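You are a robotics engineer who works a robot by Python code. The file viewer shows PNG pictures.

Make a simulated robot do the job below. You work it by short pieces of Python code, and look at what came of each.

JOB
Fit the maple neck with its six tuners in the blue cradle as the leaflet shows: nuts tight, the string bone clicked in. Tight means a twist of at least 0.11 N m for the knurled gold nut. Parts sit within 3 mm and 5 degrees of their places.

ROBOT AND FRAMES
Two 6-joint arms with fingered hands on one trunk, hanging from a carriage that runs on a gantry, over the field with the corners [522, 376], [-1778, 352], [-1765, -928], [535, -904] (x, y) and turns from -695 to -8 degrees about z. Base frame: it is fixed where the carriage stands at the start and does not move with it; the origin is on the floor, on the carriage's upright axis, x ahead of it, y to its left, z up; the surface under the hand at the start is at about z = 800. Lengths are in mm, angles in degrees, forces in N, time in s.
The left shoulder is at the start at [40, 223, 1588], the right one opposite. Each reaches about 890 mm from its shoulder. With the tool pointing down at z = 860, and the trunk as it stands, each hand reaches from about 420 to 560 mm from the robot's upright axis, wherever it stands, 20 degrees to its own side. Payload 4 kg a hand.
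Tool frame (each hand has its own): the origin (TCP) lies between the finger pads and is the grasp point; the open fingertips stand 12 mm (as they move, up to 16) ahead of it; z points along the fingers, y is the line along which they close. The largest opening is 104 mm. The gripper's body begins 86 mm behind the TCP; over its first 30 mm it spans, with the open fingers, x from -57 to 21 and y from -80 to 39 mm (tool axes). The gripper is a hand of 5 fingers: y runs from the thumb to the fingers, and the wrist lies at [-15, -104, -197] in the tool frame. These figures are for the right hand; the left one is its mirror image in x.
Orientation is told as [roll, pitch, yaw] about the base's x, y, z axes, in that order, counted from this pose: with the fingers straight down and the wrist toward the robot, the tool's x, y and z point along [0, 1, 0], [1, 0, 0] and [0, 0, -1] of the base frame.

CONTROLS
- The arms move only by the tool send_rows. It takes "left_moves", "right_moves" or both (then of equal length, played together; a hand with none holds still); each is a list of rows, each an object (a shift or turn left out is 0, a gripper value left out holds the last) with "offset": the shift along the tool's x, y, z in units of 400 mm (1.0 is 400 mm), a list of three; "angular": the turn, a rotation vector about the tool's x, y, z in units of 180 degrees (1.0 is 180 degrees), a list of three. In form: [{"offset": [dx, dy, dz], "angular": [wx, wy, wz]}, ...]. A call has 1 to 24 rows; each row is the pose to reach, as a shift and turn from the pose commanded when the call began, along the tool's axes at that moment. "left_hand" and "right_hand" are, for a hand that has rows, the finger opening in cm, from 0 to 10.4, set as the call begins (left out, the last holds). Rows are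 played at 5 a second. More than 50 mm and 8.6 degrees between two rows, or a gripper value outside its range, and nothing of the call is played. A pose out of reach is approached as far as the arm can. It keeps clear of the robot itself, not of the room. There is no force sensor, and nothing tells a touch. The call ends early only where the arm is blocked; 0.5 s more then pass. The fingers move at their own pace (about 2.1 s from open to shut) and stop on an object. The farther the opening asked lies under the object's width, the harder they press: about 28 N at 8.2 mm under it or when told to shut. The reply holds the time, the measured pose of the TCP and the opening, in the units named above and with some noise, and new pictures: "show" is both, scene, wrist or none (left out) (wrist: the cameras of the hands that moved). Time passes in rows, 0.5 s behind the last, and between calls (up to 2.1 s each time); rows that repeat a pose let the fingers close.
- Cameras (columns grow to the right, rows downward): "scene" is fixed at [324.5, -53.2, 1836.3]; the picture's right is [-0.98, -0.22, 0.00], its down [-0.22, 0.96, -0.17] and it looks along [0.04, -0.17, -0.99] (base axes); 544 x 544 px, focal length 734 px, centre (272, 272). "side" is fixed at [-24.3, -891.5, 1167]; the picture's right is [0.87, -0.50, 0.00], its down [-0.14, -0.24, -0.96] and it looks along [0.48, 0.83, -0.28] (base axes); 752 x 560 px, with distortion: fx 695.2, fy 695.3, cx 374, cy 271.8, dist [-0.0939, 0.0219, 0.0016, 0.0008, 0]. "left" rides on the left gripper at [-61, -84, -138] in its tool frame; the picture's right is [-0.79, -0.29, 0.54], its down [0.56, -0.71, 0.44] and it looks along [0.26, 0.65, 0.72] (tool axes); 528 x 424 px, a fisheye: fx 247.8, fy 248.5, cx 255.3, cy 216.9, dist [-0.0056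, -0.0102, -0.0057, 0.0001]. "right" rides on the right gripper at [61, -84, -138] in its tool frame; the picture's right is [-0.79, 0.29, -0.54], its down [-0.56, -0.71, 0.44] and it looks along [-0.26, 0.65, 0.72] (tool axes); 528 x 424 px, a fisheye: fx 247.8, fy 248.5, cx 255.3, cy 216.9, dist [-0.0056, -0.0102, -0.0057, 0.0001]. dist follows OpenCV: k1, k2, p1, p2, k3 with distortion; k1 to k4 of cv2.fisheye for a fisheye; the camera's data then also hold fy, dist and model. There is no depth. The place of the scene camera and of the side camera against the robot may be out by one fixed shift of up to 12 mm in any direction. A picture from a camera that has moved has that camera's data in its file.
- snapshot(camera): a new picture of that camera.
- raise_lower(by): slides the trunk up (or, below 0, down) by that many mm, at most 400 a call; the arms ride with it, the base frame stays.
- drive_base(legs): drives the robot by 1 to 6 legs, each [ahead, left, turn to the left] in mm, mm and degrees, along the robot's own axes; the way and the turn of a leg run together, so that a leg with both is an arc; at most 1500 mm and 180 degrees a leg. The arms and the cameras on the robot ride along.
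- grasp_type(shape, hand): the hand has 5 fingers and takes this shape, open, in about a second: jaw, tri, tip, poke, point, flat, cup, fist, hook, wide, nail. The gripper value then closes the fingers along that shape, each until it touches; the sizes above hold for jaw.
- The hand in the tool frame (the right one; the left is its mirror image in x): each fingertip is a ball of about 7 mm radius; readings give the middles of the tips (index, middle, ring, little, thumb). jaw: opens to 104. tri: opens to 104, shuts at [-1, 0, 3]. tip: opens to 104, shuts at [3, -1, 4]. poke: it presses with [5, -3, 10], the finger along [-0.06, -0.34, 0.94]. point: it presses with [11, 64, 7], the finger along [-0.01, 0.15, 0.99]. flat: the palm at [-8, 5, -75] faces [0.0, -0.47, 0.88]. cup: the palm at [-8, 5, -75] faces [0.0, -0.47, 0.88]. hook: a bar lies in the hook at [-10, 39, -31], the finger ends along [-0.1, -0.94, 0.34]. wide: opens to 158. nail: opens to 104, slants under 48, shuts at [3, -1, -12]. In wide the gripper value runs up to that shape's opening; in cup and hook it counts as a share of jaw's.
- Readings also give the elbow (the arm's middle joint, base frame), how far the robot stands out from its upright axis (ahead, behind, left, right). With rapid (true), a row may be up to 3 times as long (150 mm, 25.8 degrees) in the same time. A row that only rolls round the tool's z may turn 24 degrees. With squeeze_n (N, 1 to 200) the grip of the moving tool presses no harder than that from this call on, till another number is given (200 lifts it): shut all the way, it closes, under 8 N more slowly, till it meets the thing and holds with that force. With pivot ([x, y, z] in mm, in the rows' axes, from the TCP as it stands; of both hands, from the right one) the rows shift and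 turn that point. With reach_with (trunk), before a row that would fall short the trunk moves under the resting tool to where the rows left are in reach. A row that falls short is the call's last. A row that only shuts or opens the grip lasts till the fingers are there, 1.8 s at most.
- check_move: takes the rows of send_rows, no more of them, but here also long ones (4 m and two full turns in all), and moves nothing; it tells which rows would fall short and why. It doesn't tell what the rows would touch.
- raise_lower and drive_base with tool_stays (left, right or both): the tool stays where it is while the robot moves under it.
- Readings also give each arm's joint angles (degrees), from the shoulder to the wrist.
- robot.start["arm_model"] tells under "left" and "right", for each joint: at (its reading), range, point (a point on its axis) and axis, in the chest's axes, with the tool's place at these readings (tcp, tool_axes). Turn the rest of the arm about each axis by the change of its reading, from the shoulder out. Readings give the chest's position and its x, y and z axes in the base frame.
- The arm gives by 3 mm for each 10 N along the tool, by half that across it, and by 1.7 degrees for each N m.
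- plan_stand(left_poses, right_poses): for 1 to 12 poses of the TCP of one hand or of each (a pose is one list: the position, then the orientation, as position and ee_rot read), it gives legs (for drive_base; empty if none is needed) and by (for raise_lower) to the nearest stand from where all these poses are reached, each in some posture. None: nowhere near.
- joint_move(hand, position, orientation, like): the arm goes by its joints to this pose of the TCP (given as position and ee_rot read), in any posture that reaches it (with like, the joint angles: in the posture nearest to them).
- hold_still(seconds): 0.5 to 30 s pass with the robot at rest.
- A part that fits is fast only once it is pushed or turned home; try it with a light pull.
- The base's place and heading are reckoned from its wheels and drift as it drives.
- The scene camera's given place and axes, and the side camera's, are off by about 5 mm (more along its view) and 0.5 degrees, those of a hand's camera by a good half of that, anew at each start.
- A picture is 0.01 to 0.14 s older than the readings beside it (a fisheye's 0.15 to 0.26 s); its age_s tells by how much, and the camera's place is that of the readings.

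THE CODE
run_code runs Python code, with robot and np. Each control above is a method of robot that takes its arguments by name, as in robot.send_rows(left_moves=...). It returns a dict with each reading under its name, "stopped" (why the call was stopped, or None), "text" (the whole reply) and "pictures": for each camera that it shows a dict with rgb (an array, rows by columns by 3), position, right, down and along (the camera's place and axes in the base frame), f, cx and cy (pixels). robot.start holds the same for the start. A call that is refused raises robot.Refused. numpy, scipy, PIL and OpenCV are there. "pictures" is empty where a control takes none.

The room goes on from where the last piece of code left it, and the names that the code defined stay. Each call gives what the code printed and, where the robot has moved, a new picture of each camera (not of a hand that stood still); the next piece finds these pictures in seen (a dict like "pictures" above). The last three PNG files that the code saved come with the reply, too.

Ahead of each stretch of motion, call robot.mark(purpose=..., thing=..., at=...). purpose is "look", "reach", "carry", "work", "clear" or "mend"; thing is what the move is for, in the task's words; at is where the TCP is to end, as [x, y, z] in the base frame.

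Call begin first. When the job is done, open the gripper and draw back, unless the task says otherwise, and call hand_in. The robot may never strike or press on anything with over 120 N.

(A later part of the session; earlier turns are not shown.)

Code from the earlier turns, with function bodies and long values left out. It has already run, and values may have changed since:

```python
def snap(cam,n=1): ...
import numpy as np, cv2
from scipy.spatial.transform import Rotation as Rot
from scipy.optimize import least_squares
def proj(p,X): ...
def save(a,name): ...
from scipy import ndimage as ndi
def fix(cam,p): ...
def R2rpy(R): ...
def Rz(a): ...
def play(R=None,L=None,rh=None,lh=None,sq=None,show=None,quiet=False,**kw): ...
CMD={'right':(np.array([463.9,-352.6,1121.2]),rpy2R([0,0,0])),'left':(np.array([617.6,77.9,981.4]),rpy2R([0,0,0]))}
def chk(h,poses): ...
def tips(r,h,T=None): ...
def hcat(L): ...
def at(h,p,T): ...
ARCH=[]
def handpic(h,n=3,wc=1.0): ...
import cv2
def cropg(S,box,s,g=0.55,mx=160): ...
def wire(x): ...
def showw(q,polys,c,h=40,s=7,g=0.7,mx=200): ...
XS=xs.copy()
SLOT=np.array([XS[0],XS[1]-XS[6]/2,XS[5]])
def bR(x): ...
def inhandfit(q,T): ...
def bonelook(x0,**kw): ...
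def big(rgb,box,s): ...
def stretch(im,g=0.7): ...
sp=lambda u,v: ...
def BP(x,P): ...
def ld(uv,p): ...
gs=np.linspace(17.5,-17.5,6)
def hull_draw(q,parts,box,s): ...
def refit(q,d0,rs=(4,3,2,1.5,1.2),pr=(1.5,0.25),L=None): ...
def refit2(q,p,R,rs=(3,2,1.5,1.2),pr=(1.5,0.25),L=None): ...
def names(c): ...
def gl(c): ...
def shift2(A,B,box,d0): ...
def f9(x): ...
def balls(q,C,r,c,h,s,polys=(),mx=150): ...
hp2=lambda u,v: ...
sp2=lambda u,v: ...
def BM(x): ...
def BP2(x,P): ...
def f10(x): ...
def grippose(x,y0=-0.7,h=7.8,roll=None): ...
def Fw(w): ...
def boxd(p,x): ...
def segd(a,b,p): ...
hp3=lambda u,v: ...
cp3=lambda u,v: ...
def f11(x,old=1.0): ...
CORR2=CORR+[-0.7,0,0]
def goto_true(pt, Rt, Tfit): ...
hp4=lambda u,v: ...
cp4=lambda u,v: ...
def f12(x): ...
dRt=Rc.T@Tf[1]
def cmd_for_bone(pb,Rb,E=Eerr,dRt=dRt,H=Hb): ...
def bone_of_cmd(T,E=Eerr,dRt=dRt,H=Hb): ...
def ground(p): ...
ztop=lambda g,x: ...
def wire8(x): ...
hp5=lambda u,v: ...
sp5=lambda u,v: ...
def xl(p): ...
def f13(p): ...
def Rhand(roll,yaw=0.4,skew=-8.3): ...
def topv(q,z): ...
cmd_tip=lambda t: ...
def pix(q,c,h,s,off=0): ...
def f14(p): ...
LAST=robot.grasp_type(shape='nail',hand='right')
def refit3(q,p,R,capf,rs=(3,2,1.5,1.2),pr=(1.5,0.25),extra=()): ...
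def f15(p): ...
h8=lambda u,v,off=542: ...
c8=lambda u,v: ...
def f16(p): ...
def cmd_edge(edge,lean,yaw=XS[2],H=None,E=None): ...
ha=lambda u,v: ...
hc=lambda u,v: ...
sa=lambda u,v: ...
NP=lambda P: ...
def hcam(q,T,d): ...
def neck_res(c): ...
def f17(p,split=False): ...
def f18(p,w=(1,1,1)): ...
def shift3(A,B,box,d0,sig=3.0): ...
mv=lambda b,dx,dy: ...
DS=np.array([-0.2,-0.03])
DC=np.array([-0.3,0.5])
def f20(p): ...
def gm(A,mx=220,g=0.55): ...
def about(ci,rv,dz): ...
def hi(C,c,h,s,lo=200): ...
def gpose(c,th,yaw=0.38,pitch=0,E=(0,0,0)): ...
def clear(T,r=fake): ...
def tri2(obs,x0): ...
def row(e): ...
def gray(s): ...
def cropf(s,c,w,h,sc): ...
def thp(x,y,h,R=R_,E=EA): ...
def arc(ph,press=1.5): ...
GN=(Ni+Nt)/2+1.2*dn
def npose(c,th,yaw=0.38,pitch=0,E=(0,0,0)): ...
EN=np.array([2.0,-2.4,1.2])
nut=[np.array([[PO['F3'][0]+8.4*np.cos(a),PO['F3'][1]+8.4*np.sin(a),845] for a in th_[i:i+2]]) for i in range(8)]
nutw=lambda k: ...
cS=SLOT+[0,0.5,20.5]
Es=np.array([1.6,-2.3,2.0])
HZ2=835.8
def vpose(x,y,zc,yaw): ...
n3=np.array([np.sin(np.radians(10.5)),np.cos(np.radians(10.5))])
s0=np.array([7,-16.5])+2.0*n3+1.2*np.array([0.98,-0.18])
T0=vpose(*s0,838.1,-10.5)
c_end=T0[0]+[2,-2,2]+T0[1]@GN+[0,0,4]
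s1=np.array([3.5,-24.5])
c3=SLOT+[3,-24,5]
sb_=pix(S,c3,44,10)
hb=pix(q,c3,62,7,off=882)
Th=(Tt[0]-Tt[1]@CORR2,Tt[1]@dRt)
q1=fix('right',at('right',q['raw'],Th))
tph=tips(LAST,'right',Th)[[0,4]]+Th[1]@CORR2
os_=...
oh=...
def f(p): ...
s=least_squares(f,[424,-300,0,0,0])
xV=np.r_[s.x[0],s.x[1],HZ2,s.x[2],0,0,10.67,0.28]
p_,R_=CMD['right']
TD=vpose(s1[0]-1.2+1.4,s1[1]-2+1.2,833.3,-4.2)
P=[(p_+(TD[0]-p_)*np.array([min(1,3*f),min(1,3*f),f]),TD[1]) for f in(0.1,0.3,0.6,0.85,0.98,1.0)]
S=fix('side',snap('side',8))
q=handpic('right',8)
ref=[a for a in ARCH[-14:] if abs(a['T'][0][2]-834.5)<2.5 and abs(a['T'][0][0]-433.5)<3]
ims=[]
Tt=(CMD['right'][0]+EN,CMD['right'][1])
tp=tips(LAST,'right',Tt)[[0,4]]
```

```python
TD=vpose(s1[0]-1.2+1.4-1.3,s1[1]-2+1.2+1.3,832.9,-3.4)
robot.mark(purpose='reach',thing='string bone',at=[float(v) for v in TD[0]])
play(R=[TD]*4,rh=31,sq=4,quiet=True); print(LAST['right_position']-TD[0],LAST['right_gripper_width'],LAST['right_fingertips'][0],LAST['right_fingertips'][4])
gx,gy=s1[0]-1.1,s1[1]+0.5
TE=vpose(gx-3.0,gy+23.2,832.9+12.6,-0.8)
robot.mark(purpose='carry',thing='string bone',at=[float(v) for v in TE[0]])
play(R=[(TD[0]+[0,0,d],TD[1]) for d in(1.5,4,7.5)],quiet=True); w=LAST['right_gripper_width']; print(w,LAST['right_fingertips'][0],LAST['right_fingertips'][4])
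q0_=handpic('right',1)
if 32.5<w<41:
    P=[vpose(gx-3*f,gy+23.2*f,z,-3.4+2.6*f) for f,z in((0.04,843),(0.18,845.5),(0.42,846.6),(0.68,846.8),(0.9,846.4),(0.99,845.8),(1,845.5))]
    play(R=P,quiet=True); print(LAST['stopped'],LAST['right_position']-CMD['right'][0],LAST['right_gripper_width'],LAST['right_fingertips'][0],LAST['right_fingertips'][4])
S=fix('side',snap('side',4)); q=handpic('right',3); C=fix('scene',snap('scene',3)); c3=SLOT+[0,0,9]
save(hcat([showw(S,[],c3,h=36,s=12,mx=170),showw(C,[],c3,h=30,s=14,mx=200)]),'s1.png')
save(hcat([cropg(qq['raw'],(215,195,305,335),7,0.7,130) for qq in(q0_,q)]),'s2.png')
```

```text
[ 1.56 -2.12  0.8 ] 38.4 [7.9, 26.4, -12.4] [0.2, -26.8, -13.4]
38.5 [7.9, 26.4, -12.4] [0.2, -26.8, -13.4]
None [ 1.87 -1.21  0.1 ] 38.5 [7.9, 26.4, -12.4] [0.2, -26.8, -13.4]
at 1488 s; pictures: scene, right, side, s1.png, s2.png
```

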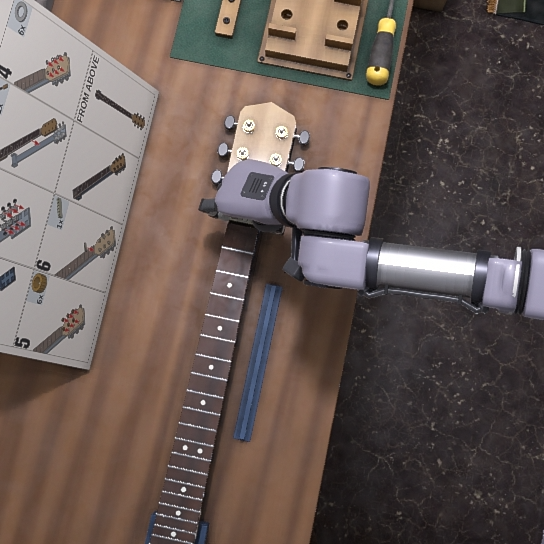

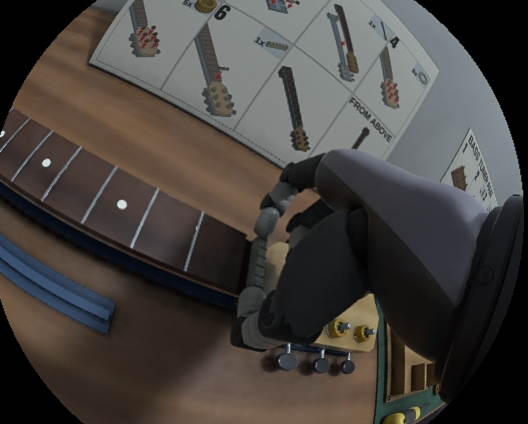

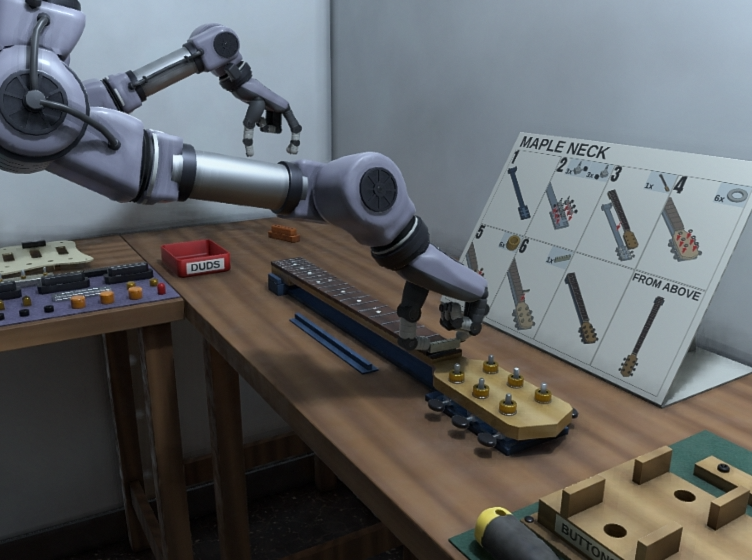

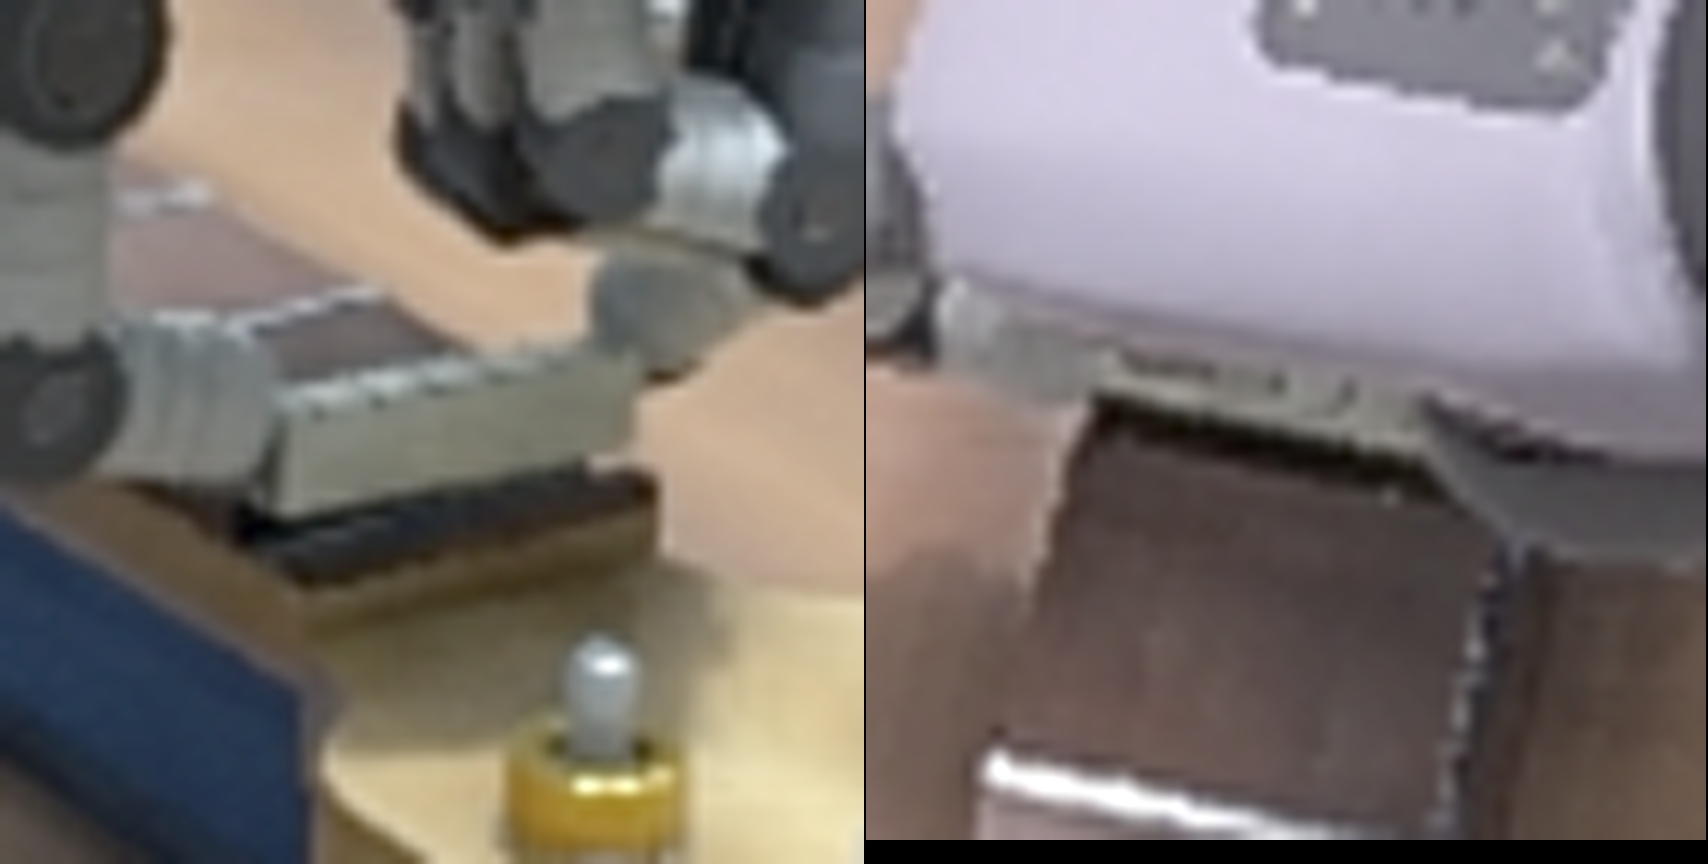

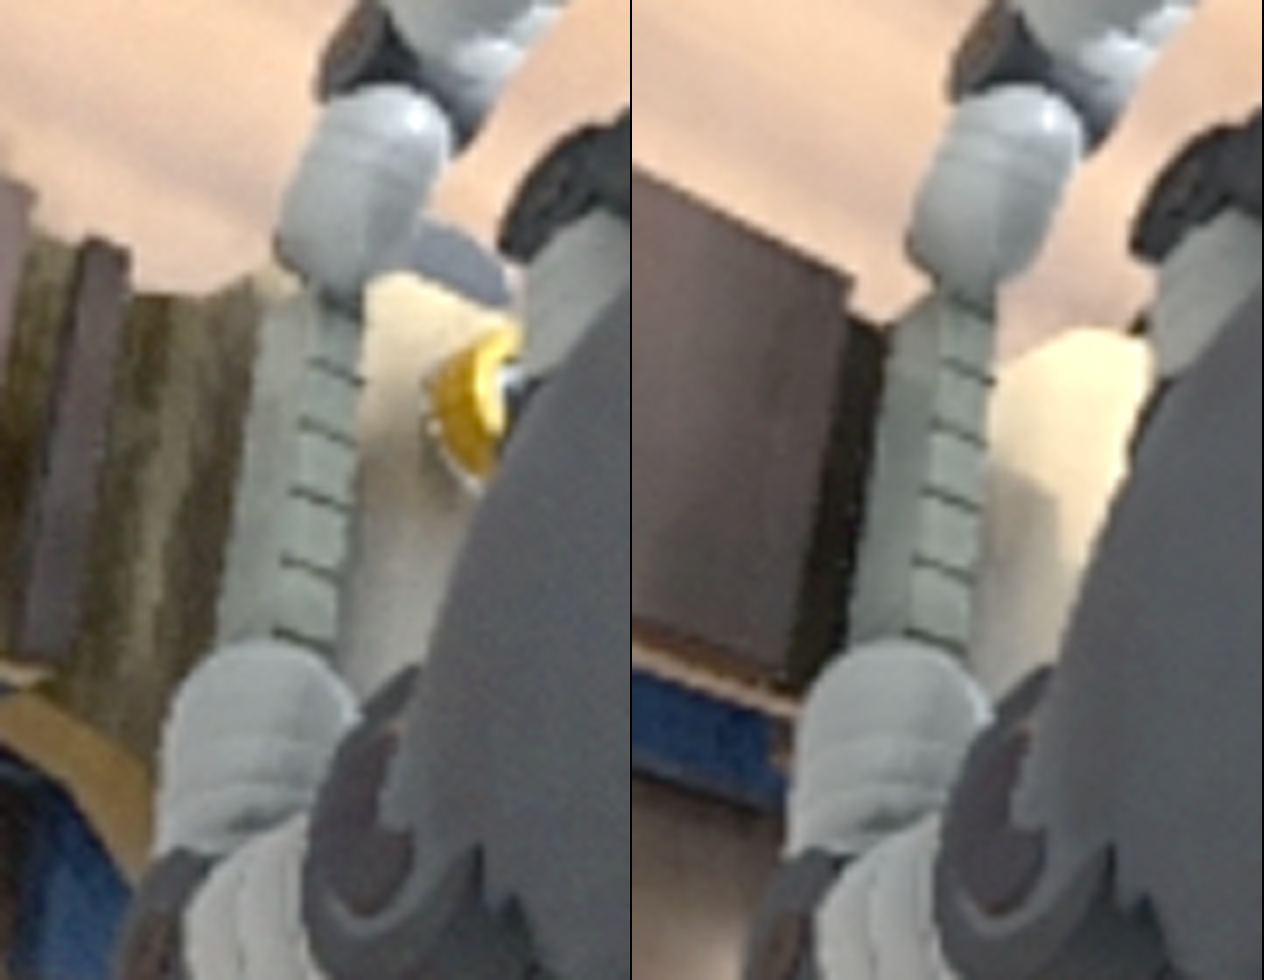

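```python
S=fix('side',snap('side',20)); q=handpic('right',16); C=fix('scene',snap('scene',16))
Tt=(CMD['right'][0]+EN,CMD['right'][1]); Th=(Tt[0]-Tt[1]@CORR2,Tt[1]@dRt); q1=fix('right',at('right',q['raw'],Th))
x0=np.r_[SLOT+[0.5,-1,7],0.38,0,0,10.67,0.28]
save(hcat([showw(q1,[],c3,h=44,s=10,mx=130),showw(q1,wire8(x0)+wire(XS),c3,h=44,s=10,mx=130)]),'s2.png')
save(hcat([showw(S,[],c3,h=28,s=16,mx=150),showw(S,wire8(x0)+wire(XS),c3,h=28,s=16,mx=150)]),'s1.png')
save(hcat([showw(C,[],c3,h=22,s=20,mx=170),showw(C,wire8(x0)+wire(XS),c3,h=22,s=20,mx=170)]),'s3.png')
```

```text
at 1488 s; pictures: s2.png, s1.png, s3.png
```

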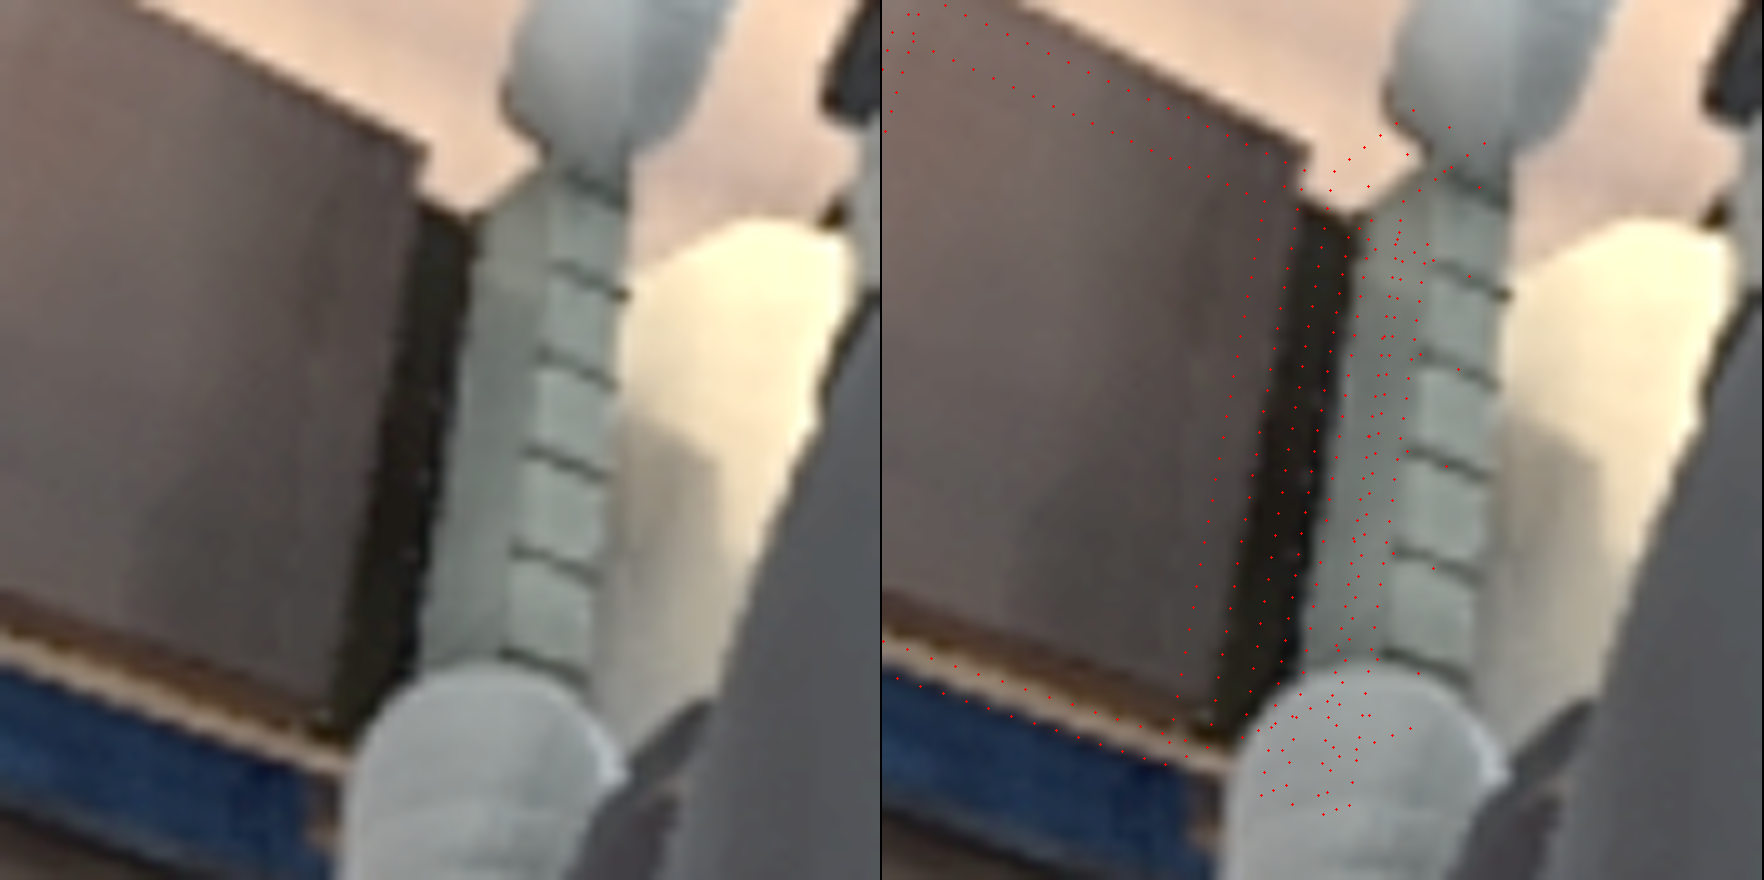

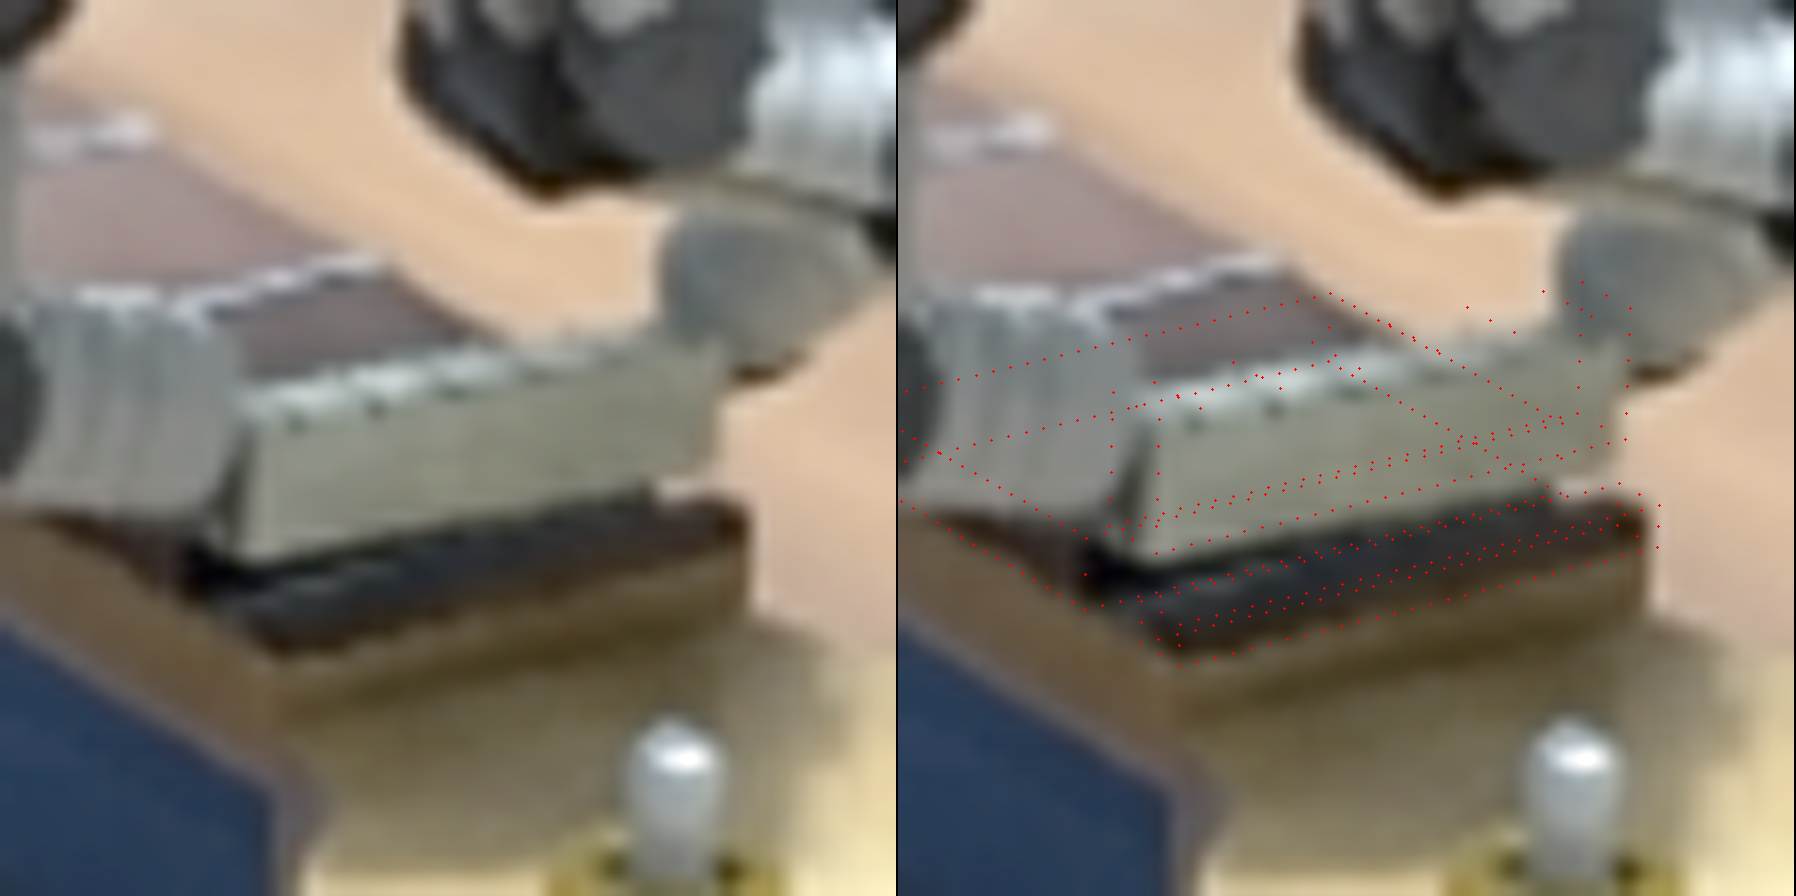

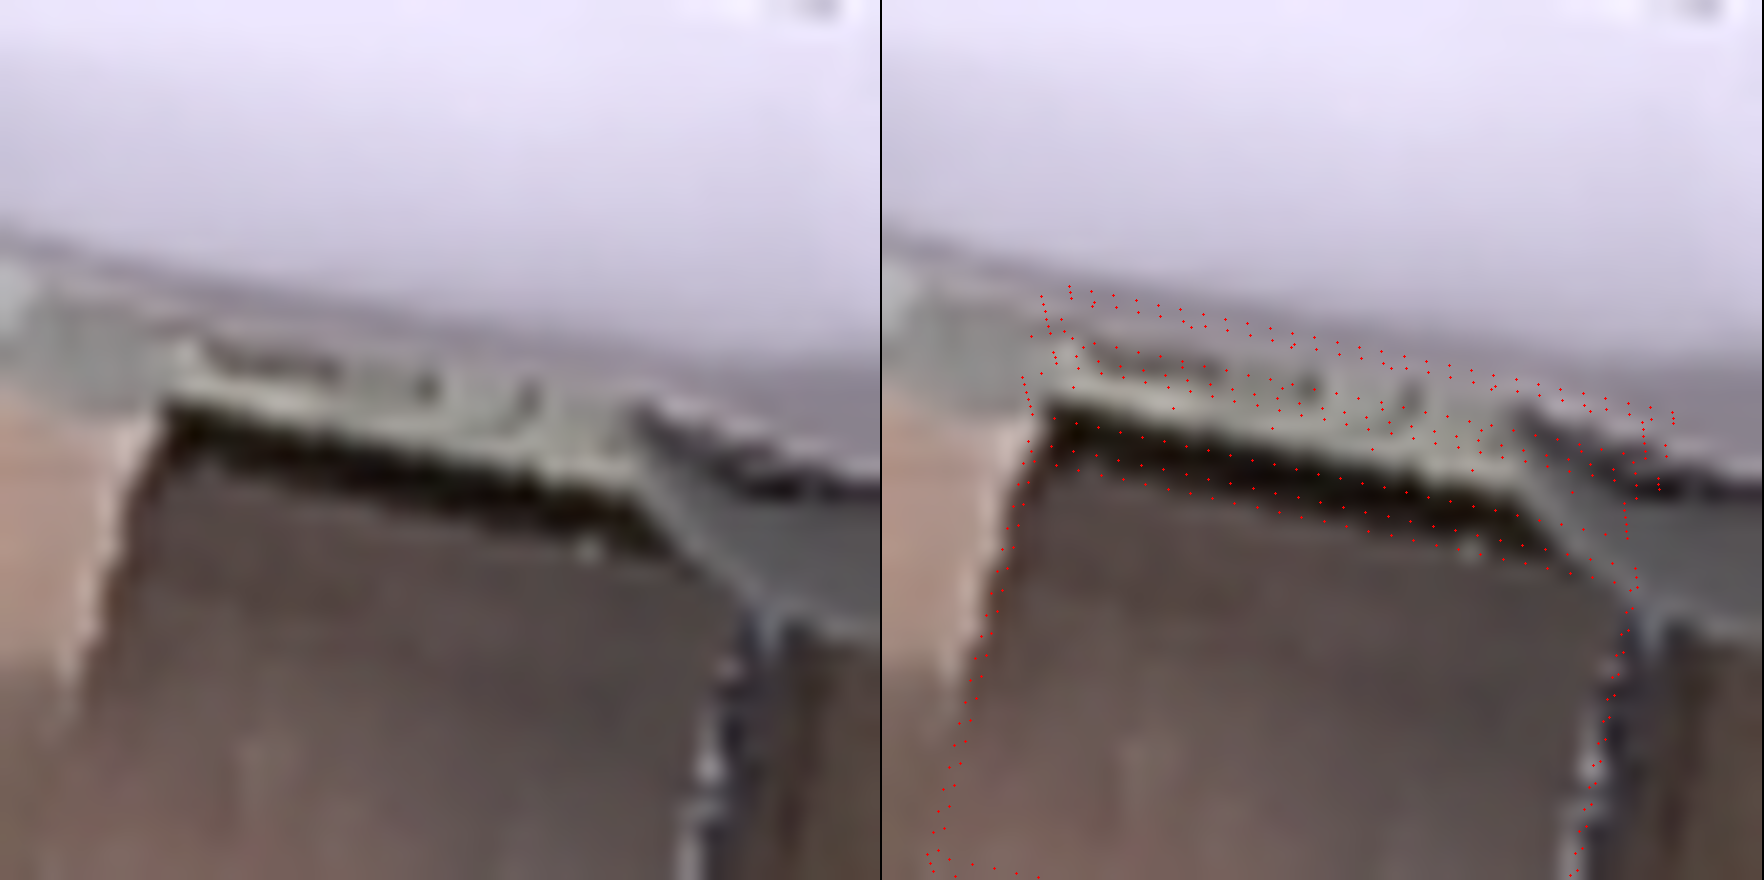

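```python
def SP(P): return np.array(P,float)@Rz(XS[2]).T+SLOT
BLh=21.1
def edges(x):
    B=lambda a,b:BP2(x,[a,b]); Z=lambda a,b:SP([a,b])
    H=[('b0',B([-12,2.92,0],[17,2.92,0]),'e'),('b1',B([-12,-2.92,10.55],[15,-2.92,10.55]),'e'),('b2',B([BLh,2.92,1.5],[BLh,2.92,7]),'e')]
    H+=[('g%d'%i,B([g,-1.6,10.5],[g,1.6,10.5]),'l') for i,g in enumerate(gs[:5])]
    H+=[('s0',Z([-18,3.56,5.64],[17,3.56,5.64]),'e'),('s1',Z([21.53,6,5.64],[21.9,36,5.64]),'e'),('s2',Z([-21.55,8,0],[-21.9,36,0]),'e')]
    Sd=[('b0',B([-18,-2.92,0],[13,-2.92,0]),'e'),('b1',B([-14,2.92,10.55],[4,2.92,10.6]),'e'),('b2',B([BLh,-2.92,1.5],[BLh,-2.92,6]),'e'),('b3',B([-BLh,-2.92,1.5],[-BLh,-2.92,7]),'e')]
    Sd+=[('s0',Z([-18,-8.37,0],[18,-8.37,0]),'e'),('s1',Z([21.5,-8.37,2.5],[21.5,-8.37,-4]),'e'),('s2',Z([21.7,20,5.64],[21.9,32,5.64]),'e')]
    Cc=[('b0',B([-11,2.92,0],[18,2.92,0]),'e')]+[('g%d'%i,B([g,-0.5,10.5],[g,1.5,10.5]),'l') for i,g in enumerate(gs) if abs(g)<4]
    Cc+=[('s0',Z([-14,3.56,5.64],[18,3.56,5.64]),'e'),('s1',Z([21.55,6,5.64],[21.8,24,5.64]),'e'),('s2',Z([-21.6,8,5.64],[-21.8,24,5.64]),'e')]
    return H,Sd,Cc
def fit3(cams,x0,off0,skip=(),rs=(2.5,1.8,1.3,1.2),pr=(3,3,3,3,8,3),name=True,E=edges):
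    z=np.r_[x0[:6],np.ravel(off0),0]; X=lambda z:np.r_[z[:6],10.67,0.28]
    def pj(vi,P,z):
        u=proj(cams[vi],P)+z[6+2*vi:8+2*vi]
        if vi==0: c=proj(cams[0],np.array([SLOT]))[0]; d=u-c; u=u+np.radians(z[12])*np.c_[-d[:,1],d[:,0]]
        return u
    for r_ in rs:
        obs=[]
        for vi,L in enumerate(E(X(z))):
            A=cams[vi]['rgb'].astype(float).sum(-1)
            for j,(nm,seg,mode) in enumerate(L):
                if (vi,nm) in skip: continue
                n=max(2,int(np.linalg.norm(seg[1]-seg[0])/2.5)+1); O=[]
                for f in np.linspace(0,1,n):
                    P=seg[0]+(seg[1]-seg[0])*f; u=pj(vi,np.array([P,P+(seg[1]-seg[0])*0.01]),z); t=u[1]-u[0]; t/=np.linalg.norm(t); nn=np.array([-t[1],t[0]]); s=np.arange(-r_,r_+.01,0.1)
                    v=np.mean([ndi.map_coordinates(A,[u[0,1]+nn[1]*s+t[1]*d,u[0,0]+nn[0]*s+t[0]*d],order=3) for d in(-1,0,1)],0)
                    g=-v if mode=='l' else np.abs(np.gradient(v)); i=g.argmax()
                    if 1<i<len(s)-2: O.append((f,u[0]+nn*s[i],nn))
                obs.append((vi,j,nm,O))
        def f(z,split=False):
            LL=E(X(z)); o=[]
            for vi,j,nm,O in obs:
                if not O: o.append(np.zeros(0)); continue
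                seg=LL[vi][j][1]; u=pj(vi,np.array([seg[0]+(seg[1]-seg[0])*a[0] for a in O]),z)
                o.append(((u-np.array([a[1] for a in O]))*np.array([a[2] for a in O])).sum(1))
            if split: return o
            return np.r_[np.concatenate([a/(0.25*np.sqrt(max(1,len(a)/2))) for a in o]),(z[:6]-x0[:6])/np.array(pr),(z[6:12]-np.ravel(off0))/[2,2,.4,.4,.4,.4],z[12]/1.0]
        s=least_squares(f,z,loss='soft_l1'); z=s.x
    sd=np.sqrt(np.diag(np.linalg.inv(s.jac.T@s.jac))); x=X(z)
    print('bone-slot',((z[:3]-SLOT)@Rz(XS[2])).round(2),'yaw %.2f roll %.1f pitch %.2f'%(z[3]-XS[2],z[4],z[5]),'sd',sd[:6].round(2),'off',z[6:].round(2))
    print(' res',[('HSC'[vi]+nm,round(float(o.mean()),2),len(o)) for (vi,j,nm,O),o in zip(obs,f(z,True)) if len(o)])
    print(' foot corners',((BP2(x,[[a*21.1,b*2.92,0] for a in(-1,1) for b in(-1,1)])-SLOT)@Rz(XS[2])).round(2).tolist())
    if name:
        ims=[]
        for vi,(h,sc,mx) in enumerate(((40,8,130),(27,12,150),(20,16,170))):
            c=SLOT+[0,0,7]; im=showw(cams[vi],[],c,h=h,s=sc,mx=mx); b0=np.round(proj(cams[vi],np.array([c]))[0]).astype(int)-h
            for nm,seg,mode in E(x)[vi]+[('',w_,'') for w_ in wire8(x)[:4]]:
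                for u in (pj(vi,np.array([seg[0]+(seg[1]-seg[0])*f for f in np.linspace(0,1,max(3,int(np.linalg.norm(seg[1]-seg[0])/1.5)))]),z)-b0+0.5)*sc-0.5: cv2.circle(im,(int(round(u[0])),int(round(u[1]))),1,(255,0,0),-1)
            ims.append(im)
        save(hcat(ims),'s1.png')
    return x,z
hb=pix(q1,c3,44,10); sb_=pix(S,c3,28,16)
oh=[([17.5,2.92,10.5],(563,173)),([17.5,-2.92,10.5],(628,205)),([-10.5,2.92,10.6],(510,551)),([-10.5,-2.92,10.6],(600,580)),([21.1,2.92,0],(482,212))]
os_=[([-21.1,-2.92,0],(238,566)),([21.1,-2.92,0],(714,473)),([-21.1,-2.92,10.4],(258,425))]
def f(p):
    x=np.r_[p,10.67,0.28]
    return np.concatenate([proj(S,BP2(x,[a]))[0]+DS-sb_(*b) for a,b in os_]+[proj(q1,BP2(x,[a]))[0]+[0.5,-1.5]-hb(*b) for a,b in oh])
s=least_squares(f,x0[:6]); print((s.x[:3]-SLOT).round(1),s.x[3:].round(1),s.fun.round(1))
xI,zI=fit3((q1,S,C),s.x,[[0.5,-1.5],DS,DC])
```

```text
[-1.5 -3.8  7.1] [-0.6 -0.2  3.3] [ 0.8 -0.8  0.7 -0.1  0.2 -0.5 -0.5  0.6  0.1  0.7  0.4  0.2 -0.7  0.3 -0.  -1. ]
bone-slot [-2.   -4.01  6.9 ] yaw -1.03 roll 0.0 pitch 3.92 sd [0.18 0.18 0.2  0.45 1.43 0.49] off [ 0.49 -3.15 -0.49  0.02 -0.23  0.81  1.04]
 res [('Hb0', -0.06, 12), ('Hb1', -0.01, 11), ('Hb2', -0.07, 3), ('Hg0', -0.04, 2), ('Hg1', 0.11, 2), ('Hg2', 0.01, 2), ('Hg3', -0.09, 2), ('Hg4', -0.09, 2), ('Hs0', 0.13, 14), ('Hs1', 0.19, 13), ('Hs2', -0.14, 12), ('Sb0', 0.02, 13), ('Sb1', -0.13, 8), ('Sb2', 0.1, 2), ('Sb3', -0.0, 3), ('Ss0', 0.03, 15), ('Ss1', 0.02, 3), ('Ss2', -0.05, 5), ('Cb0', 0.2, 12), ('Cg2', -0.01, 2), ('Cg3', -0.01, 2), ('Cs0', -0.15, 13), ('Cs1', -0.26, 8), ('Cs2', 0.38, 6)]
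 foot corners [[-23.1, -6.55, 8.34], [-23.0, -0.71, 8.35], [18.99, -7.3, 5.46], [19.1, -1.46, 5.46]]
at 1488 s; pictures: s1.png
```

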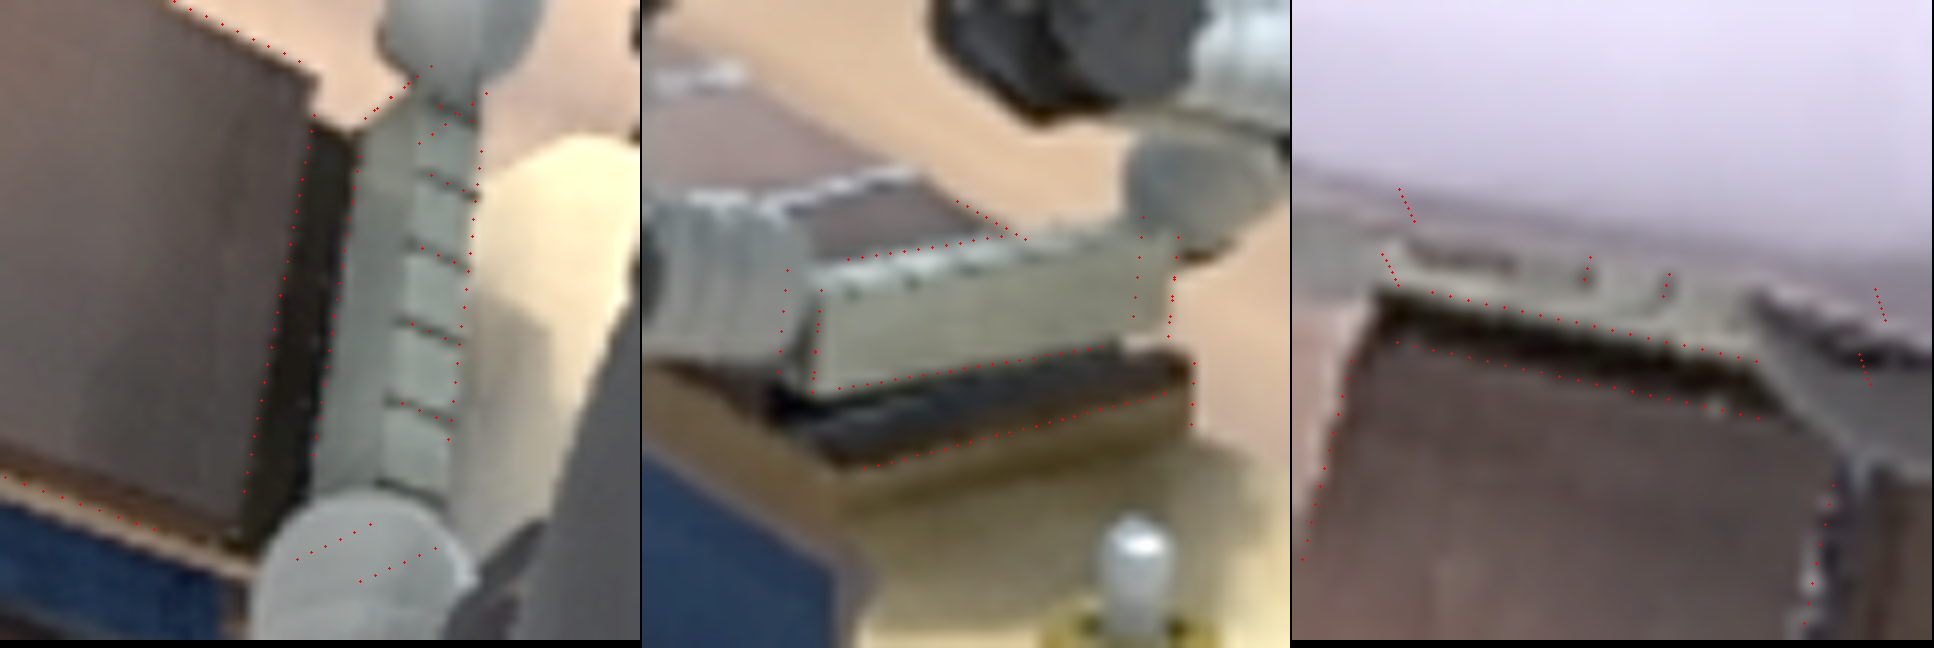

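```python
def bonemove(x,tgt,yaw=0.38,roll=0,pitch=0,E=np.array([2,-2,1.])):
    pc,Rc=CMD['right']; dR=BM(np.r_[0,0,0,yaw,roll,pitch])@BM(x).T; lever=pc+E-x[:3]
    return SP(tgt)+dR@lever-E,dR@Rc
def lerp(T1,fs,T0=None):
    p0,R0_=T0 or CMD['right']; rv=Rot.from_matrix(T1[1]@R0_.T).as_rotvec()
    return [(p0+(T1[0]-p0)*f,Rot.from_rotvec(rv*f).as_matrix()@R0_) for f in fs]
T1=bonemove(xI,[0,-0.5,6.7]); print(T1[0]-CMD['right'][0],R2rpy(T1[1]))
robot.mark(purpose='carry',thing='string bone',at=[float(v) for v in T1[0]])
P=lerp(T1,(0.1,0.35,0.65,0.9,0.98,1.0)); P=[(p+[0,0,dz],R_) for (p,R_),dz in zip(P,(0.2,0.6,0.7,0.5,0.2,0))]
play(R=P,quiet=True); print(LAST['stopped'],LAST['right_position']-CMD['right'][0],LAST['right_gripper_width'])
def look3(x0,off0=None,n=12,**kw):
    global S,q,C,q1
    S=fix('side',snap('side',n)); q=handpic('right',n); C=fix('scene',snap('scene',n))
    Tt=(CMD['right'][0]+EN,CMD['right'][1]); Th=(Tt[0]-Tt[1]@CORR2,Tt[1]@dRt); q1=fix('right',at('right',q['raw'],Th))
    save(hcat([showw(q1,[],SLOT+[0,0,7],h=40,s=8,mx=130),showw(S,[],SLOT+[0,0,7],h=27,s=12,mx=150),showw(C,[],SLOT+[0,0,7],h=20,s=16,mx=170)]),'s0.png')
    return fit3((q1,S,C),np.array(x0,float),off0 if off0 is not None else zI[6:12].reshape(3,2),**kw)
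xJ,zJ=look3(np.r_[SP([0,-0.5,6.7]),0.38,0,0],skip={(1,'s2')})
```

```text
[ 2.07  3.54 -0.11] [ 0.69 -4.94 -8.63]
None [ 2.7  -2.66  1.71] 38.6
bone-slot [0.66 0.93 6.8 ] yaw 0.57 roll -0.8 pitch -1.69 sd [0.22 0.19 0.21 0.48 1.4  0.6 ] off [ 2.54 -1.05 -0.25 -0.12  0.47 -0.44  0.49]
 res [('Hb0', 0.12, 12), ('Hb1', 0.12, 10), ('Hb2', -0.19, 3), ('Hg0', 0.05, 2), ('Hg1', 0.05, 2), ('Hg2', 0.06, 2), ('Hg3', -0.14, 2), ('Hg4', -0.24, 2), ('Hs0', -0.17, 13), ('Hs1', 0.47, 10), ('Hs2', -0.34, 12), ('Sb0', 0.06, 13), ('Sb1', 0.09, 7), ('Sb2', -0.02, 2), ('Sb3', -0.32, 3), ('Ss0', -0.05, 15), ('Ss1', -0.23, 3), ('Cb0', -0.04, 12), ('Cg2', 0.38, 2), ('Cg3', 0.38, 2), ('Cs0', -0.05, 13), ('Cs1', -0.59, 8), ('Cs2', 0.01, 6)]
 foot corners [[-20.41, -2.2, 6.22], [-20.46, 3.64, 6.14], [21.77, -1.78, 7.46], [21.72, 4.06, 7.38]]
at 1490 s; pictures: scene, right, side, s0.png, s1.png
```

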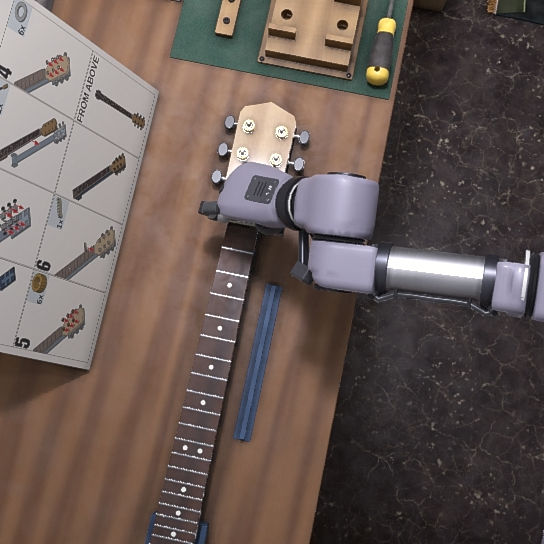

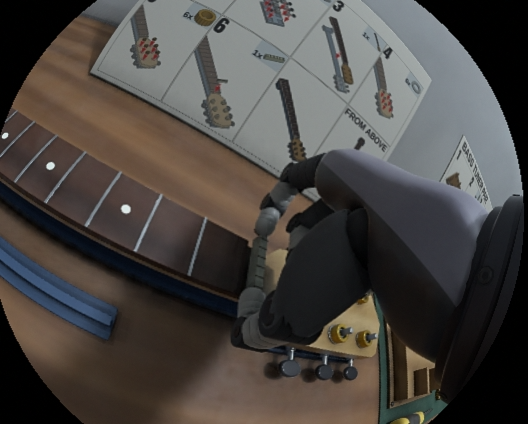

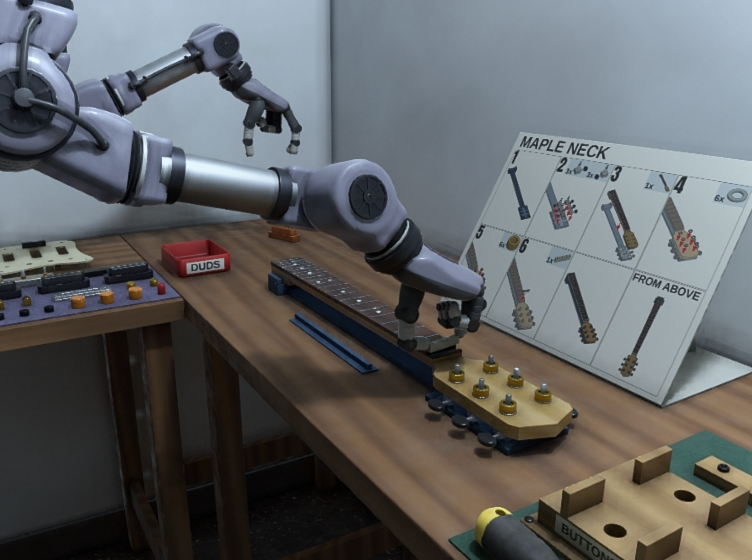

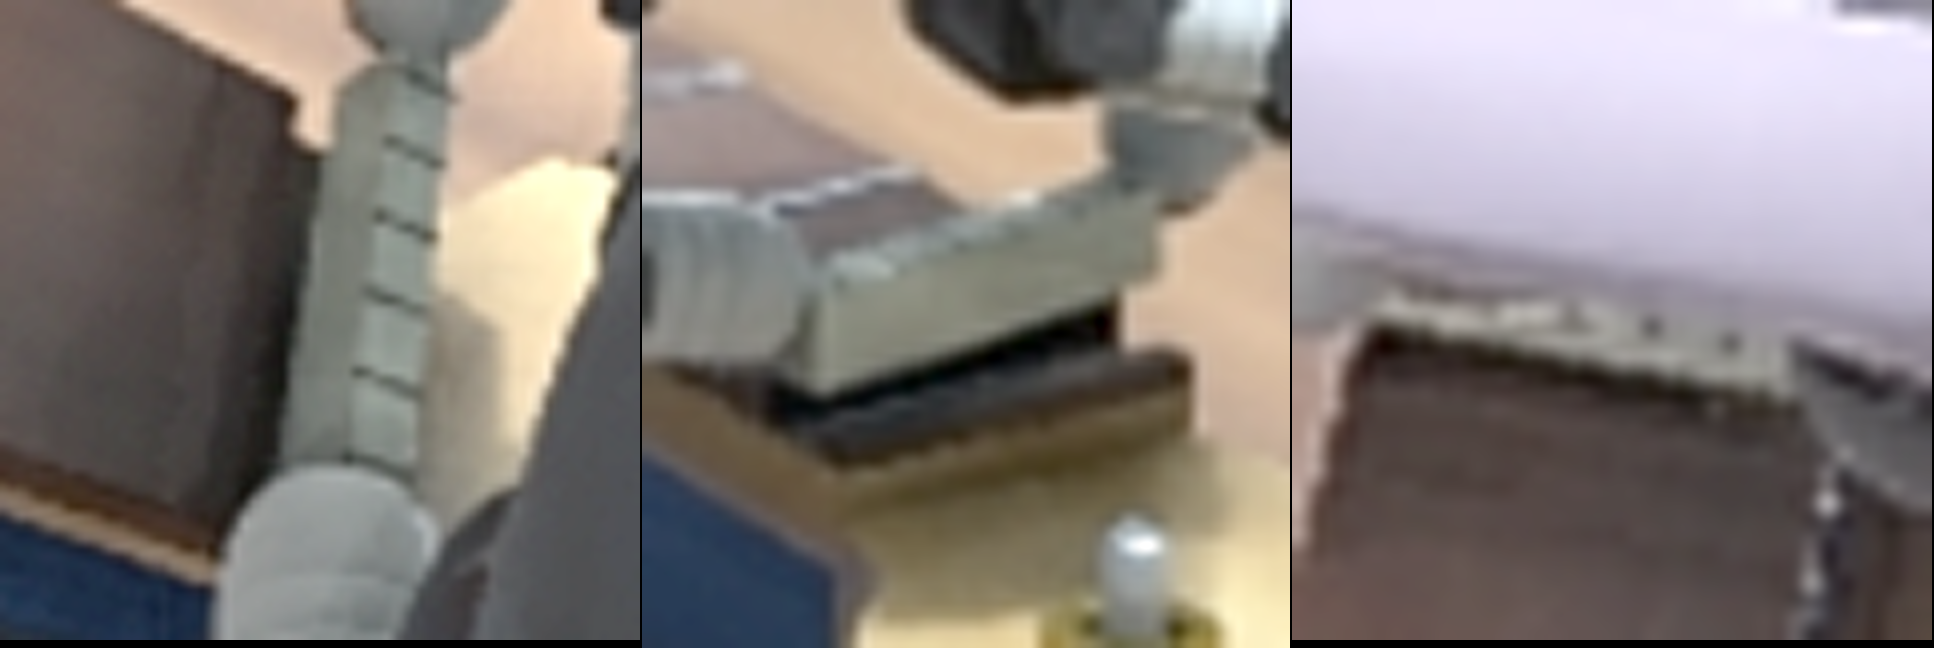

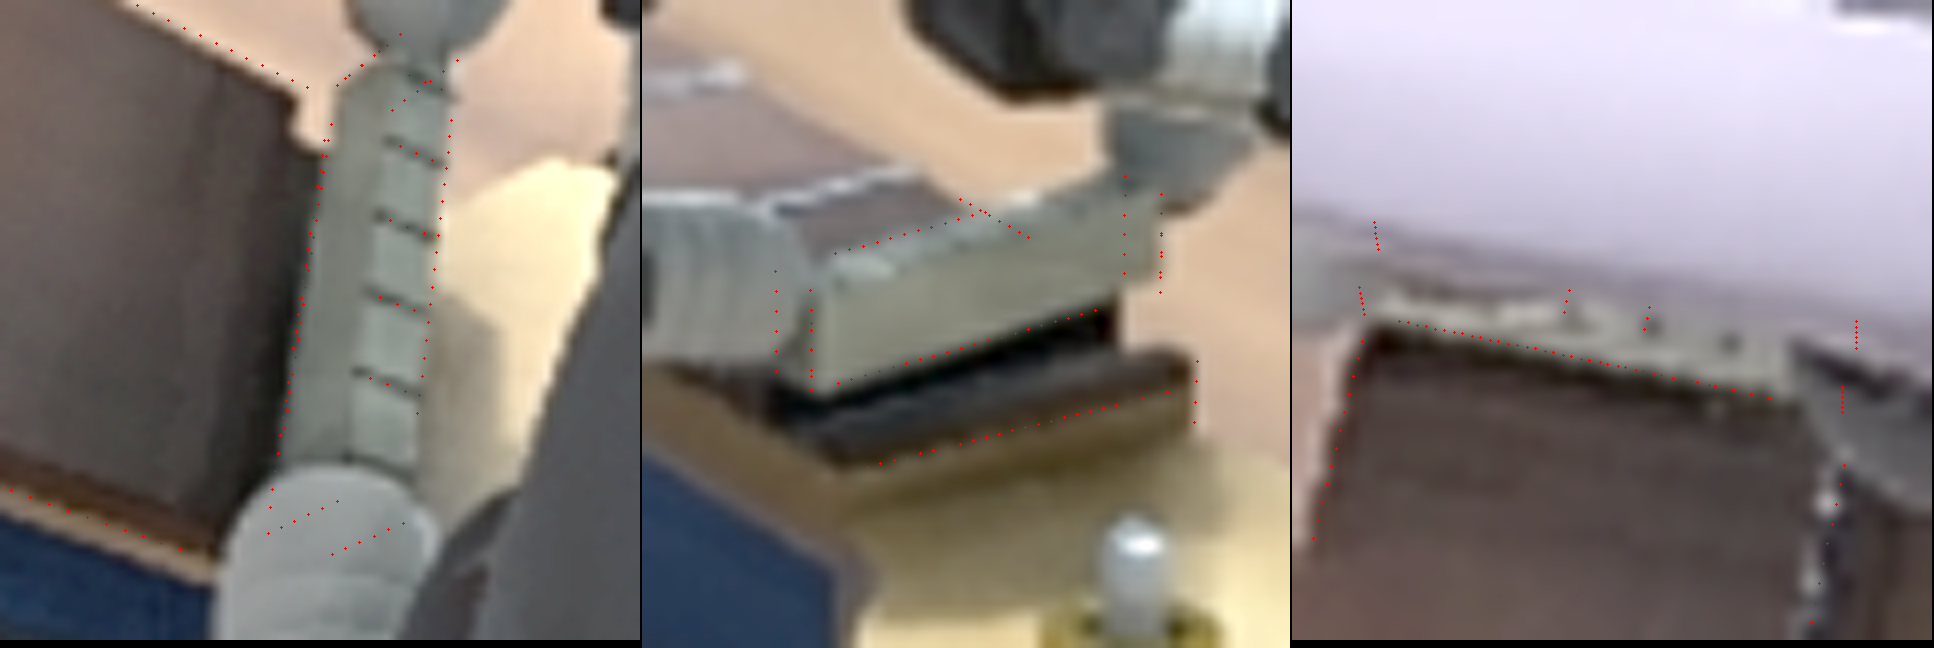

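```python
import inspect
x0=np.r_[SP([0.2,-0.5,6.8]),0.38,0,0,10.67,0.28]
xK,zK=fit3((q1,S,C),x0,[[0.5,-2.0],zI[8:10],zI[10:12]],skip={(0,'s0'),(2,'s0'),(1,'s2')})
save(hcat([showw(q1,[],SLOT+[0,0,7],h=40,s=8,mx=130),showw(S,[],SLOT+[0,0,7],h=27,s=12,mx=150),showw(C,[],SLOT+[0,0,7],h=20,s=16,mx=170)]),'s0.png')
```

```text
bone-slot [-0.02 -0.89  7.91] yaw 0.41 roll -1.2 pitch -1.31 sd [0.24 0.42 0.32 0.49 1.46 0.6 ] off [-0.69 -2.24 -0.52  0.08  0.02  0.89  0.75]
 res [('Hb0', 0.04, 11), ('Hb1', 0.1, 10), ('Hb2', -0.25, 3), ('Hg0', -0.03, 2), ('Hg1', 0.02, 2), ('Hg2', 0.02, 2), ('Hg3', -0.13, 2), ('Hg4', -0.23, 2), ('Hs1', 0.39, 13), ('Hs2', -0.18, 12), ('Sb0', 0.05, 13), ('Sb1', -0.18, 7), ('Sb2', 0.32, 2), ('Sb3', -0.18, 3), ('Ss0', 0.09, 15), ('Ss1', 0.07, 3), ('Cb0', 0.02, 12), ('Cg2', 0.15, 2), ('Cg3', 0.15, 2), ('Cs1', -0.52, 8), ('Cs2', 0.19, 7)]
 foot corners [[-21.09, -3.96, 7.49], [-21.13, 1.88, 7.36], [21.09, -3.66, 8.45], [21.05, 2.18, 8.33]]
at 1490 s; pictures: s1.png, s0.png
```

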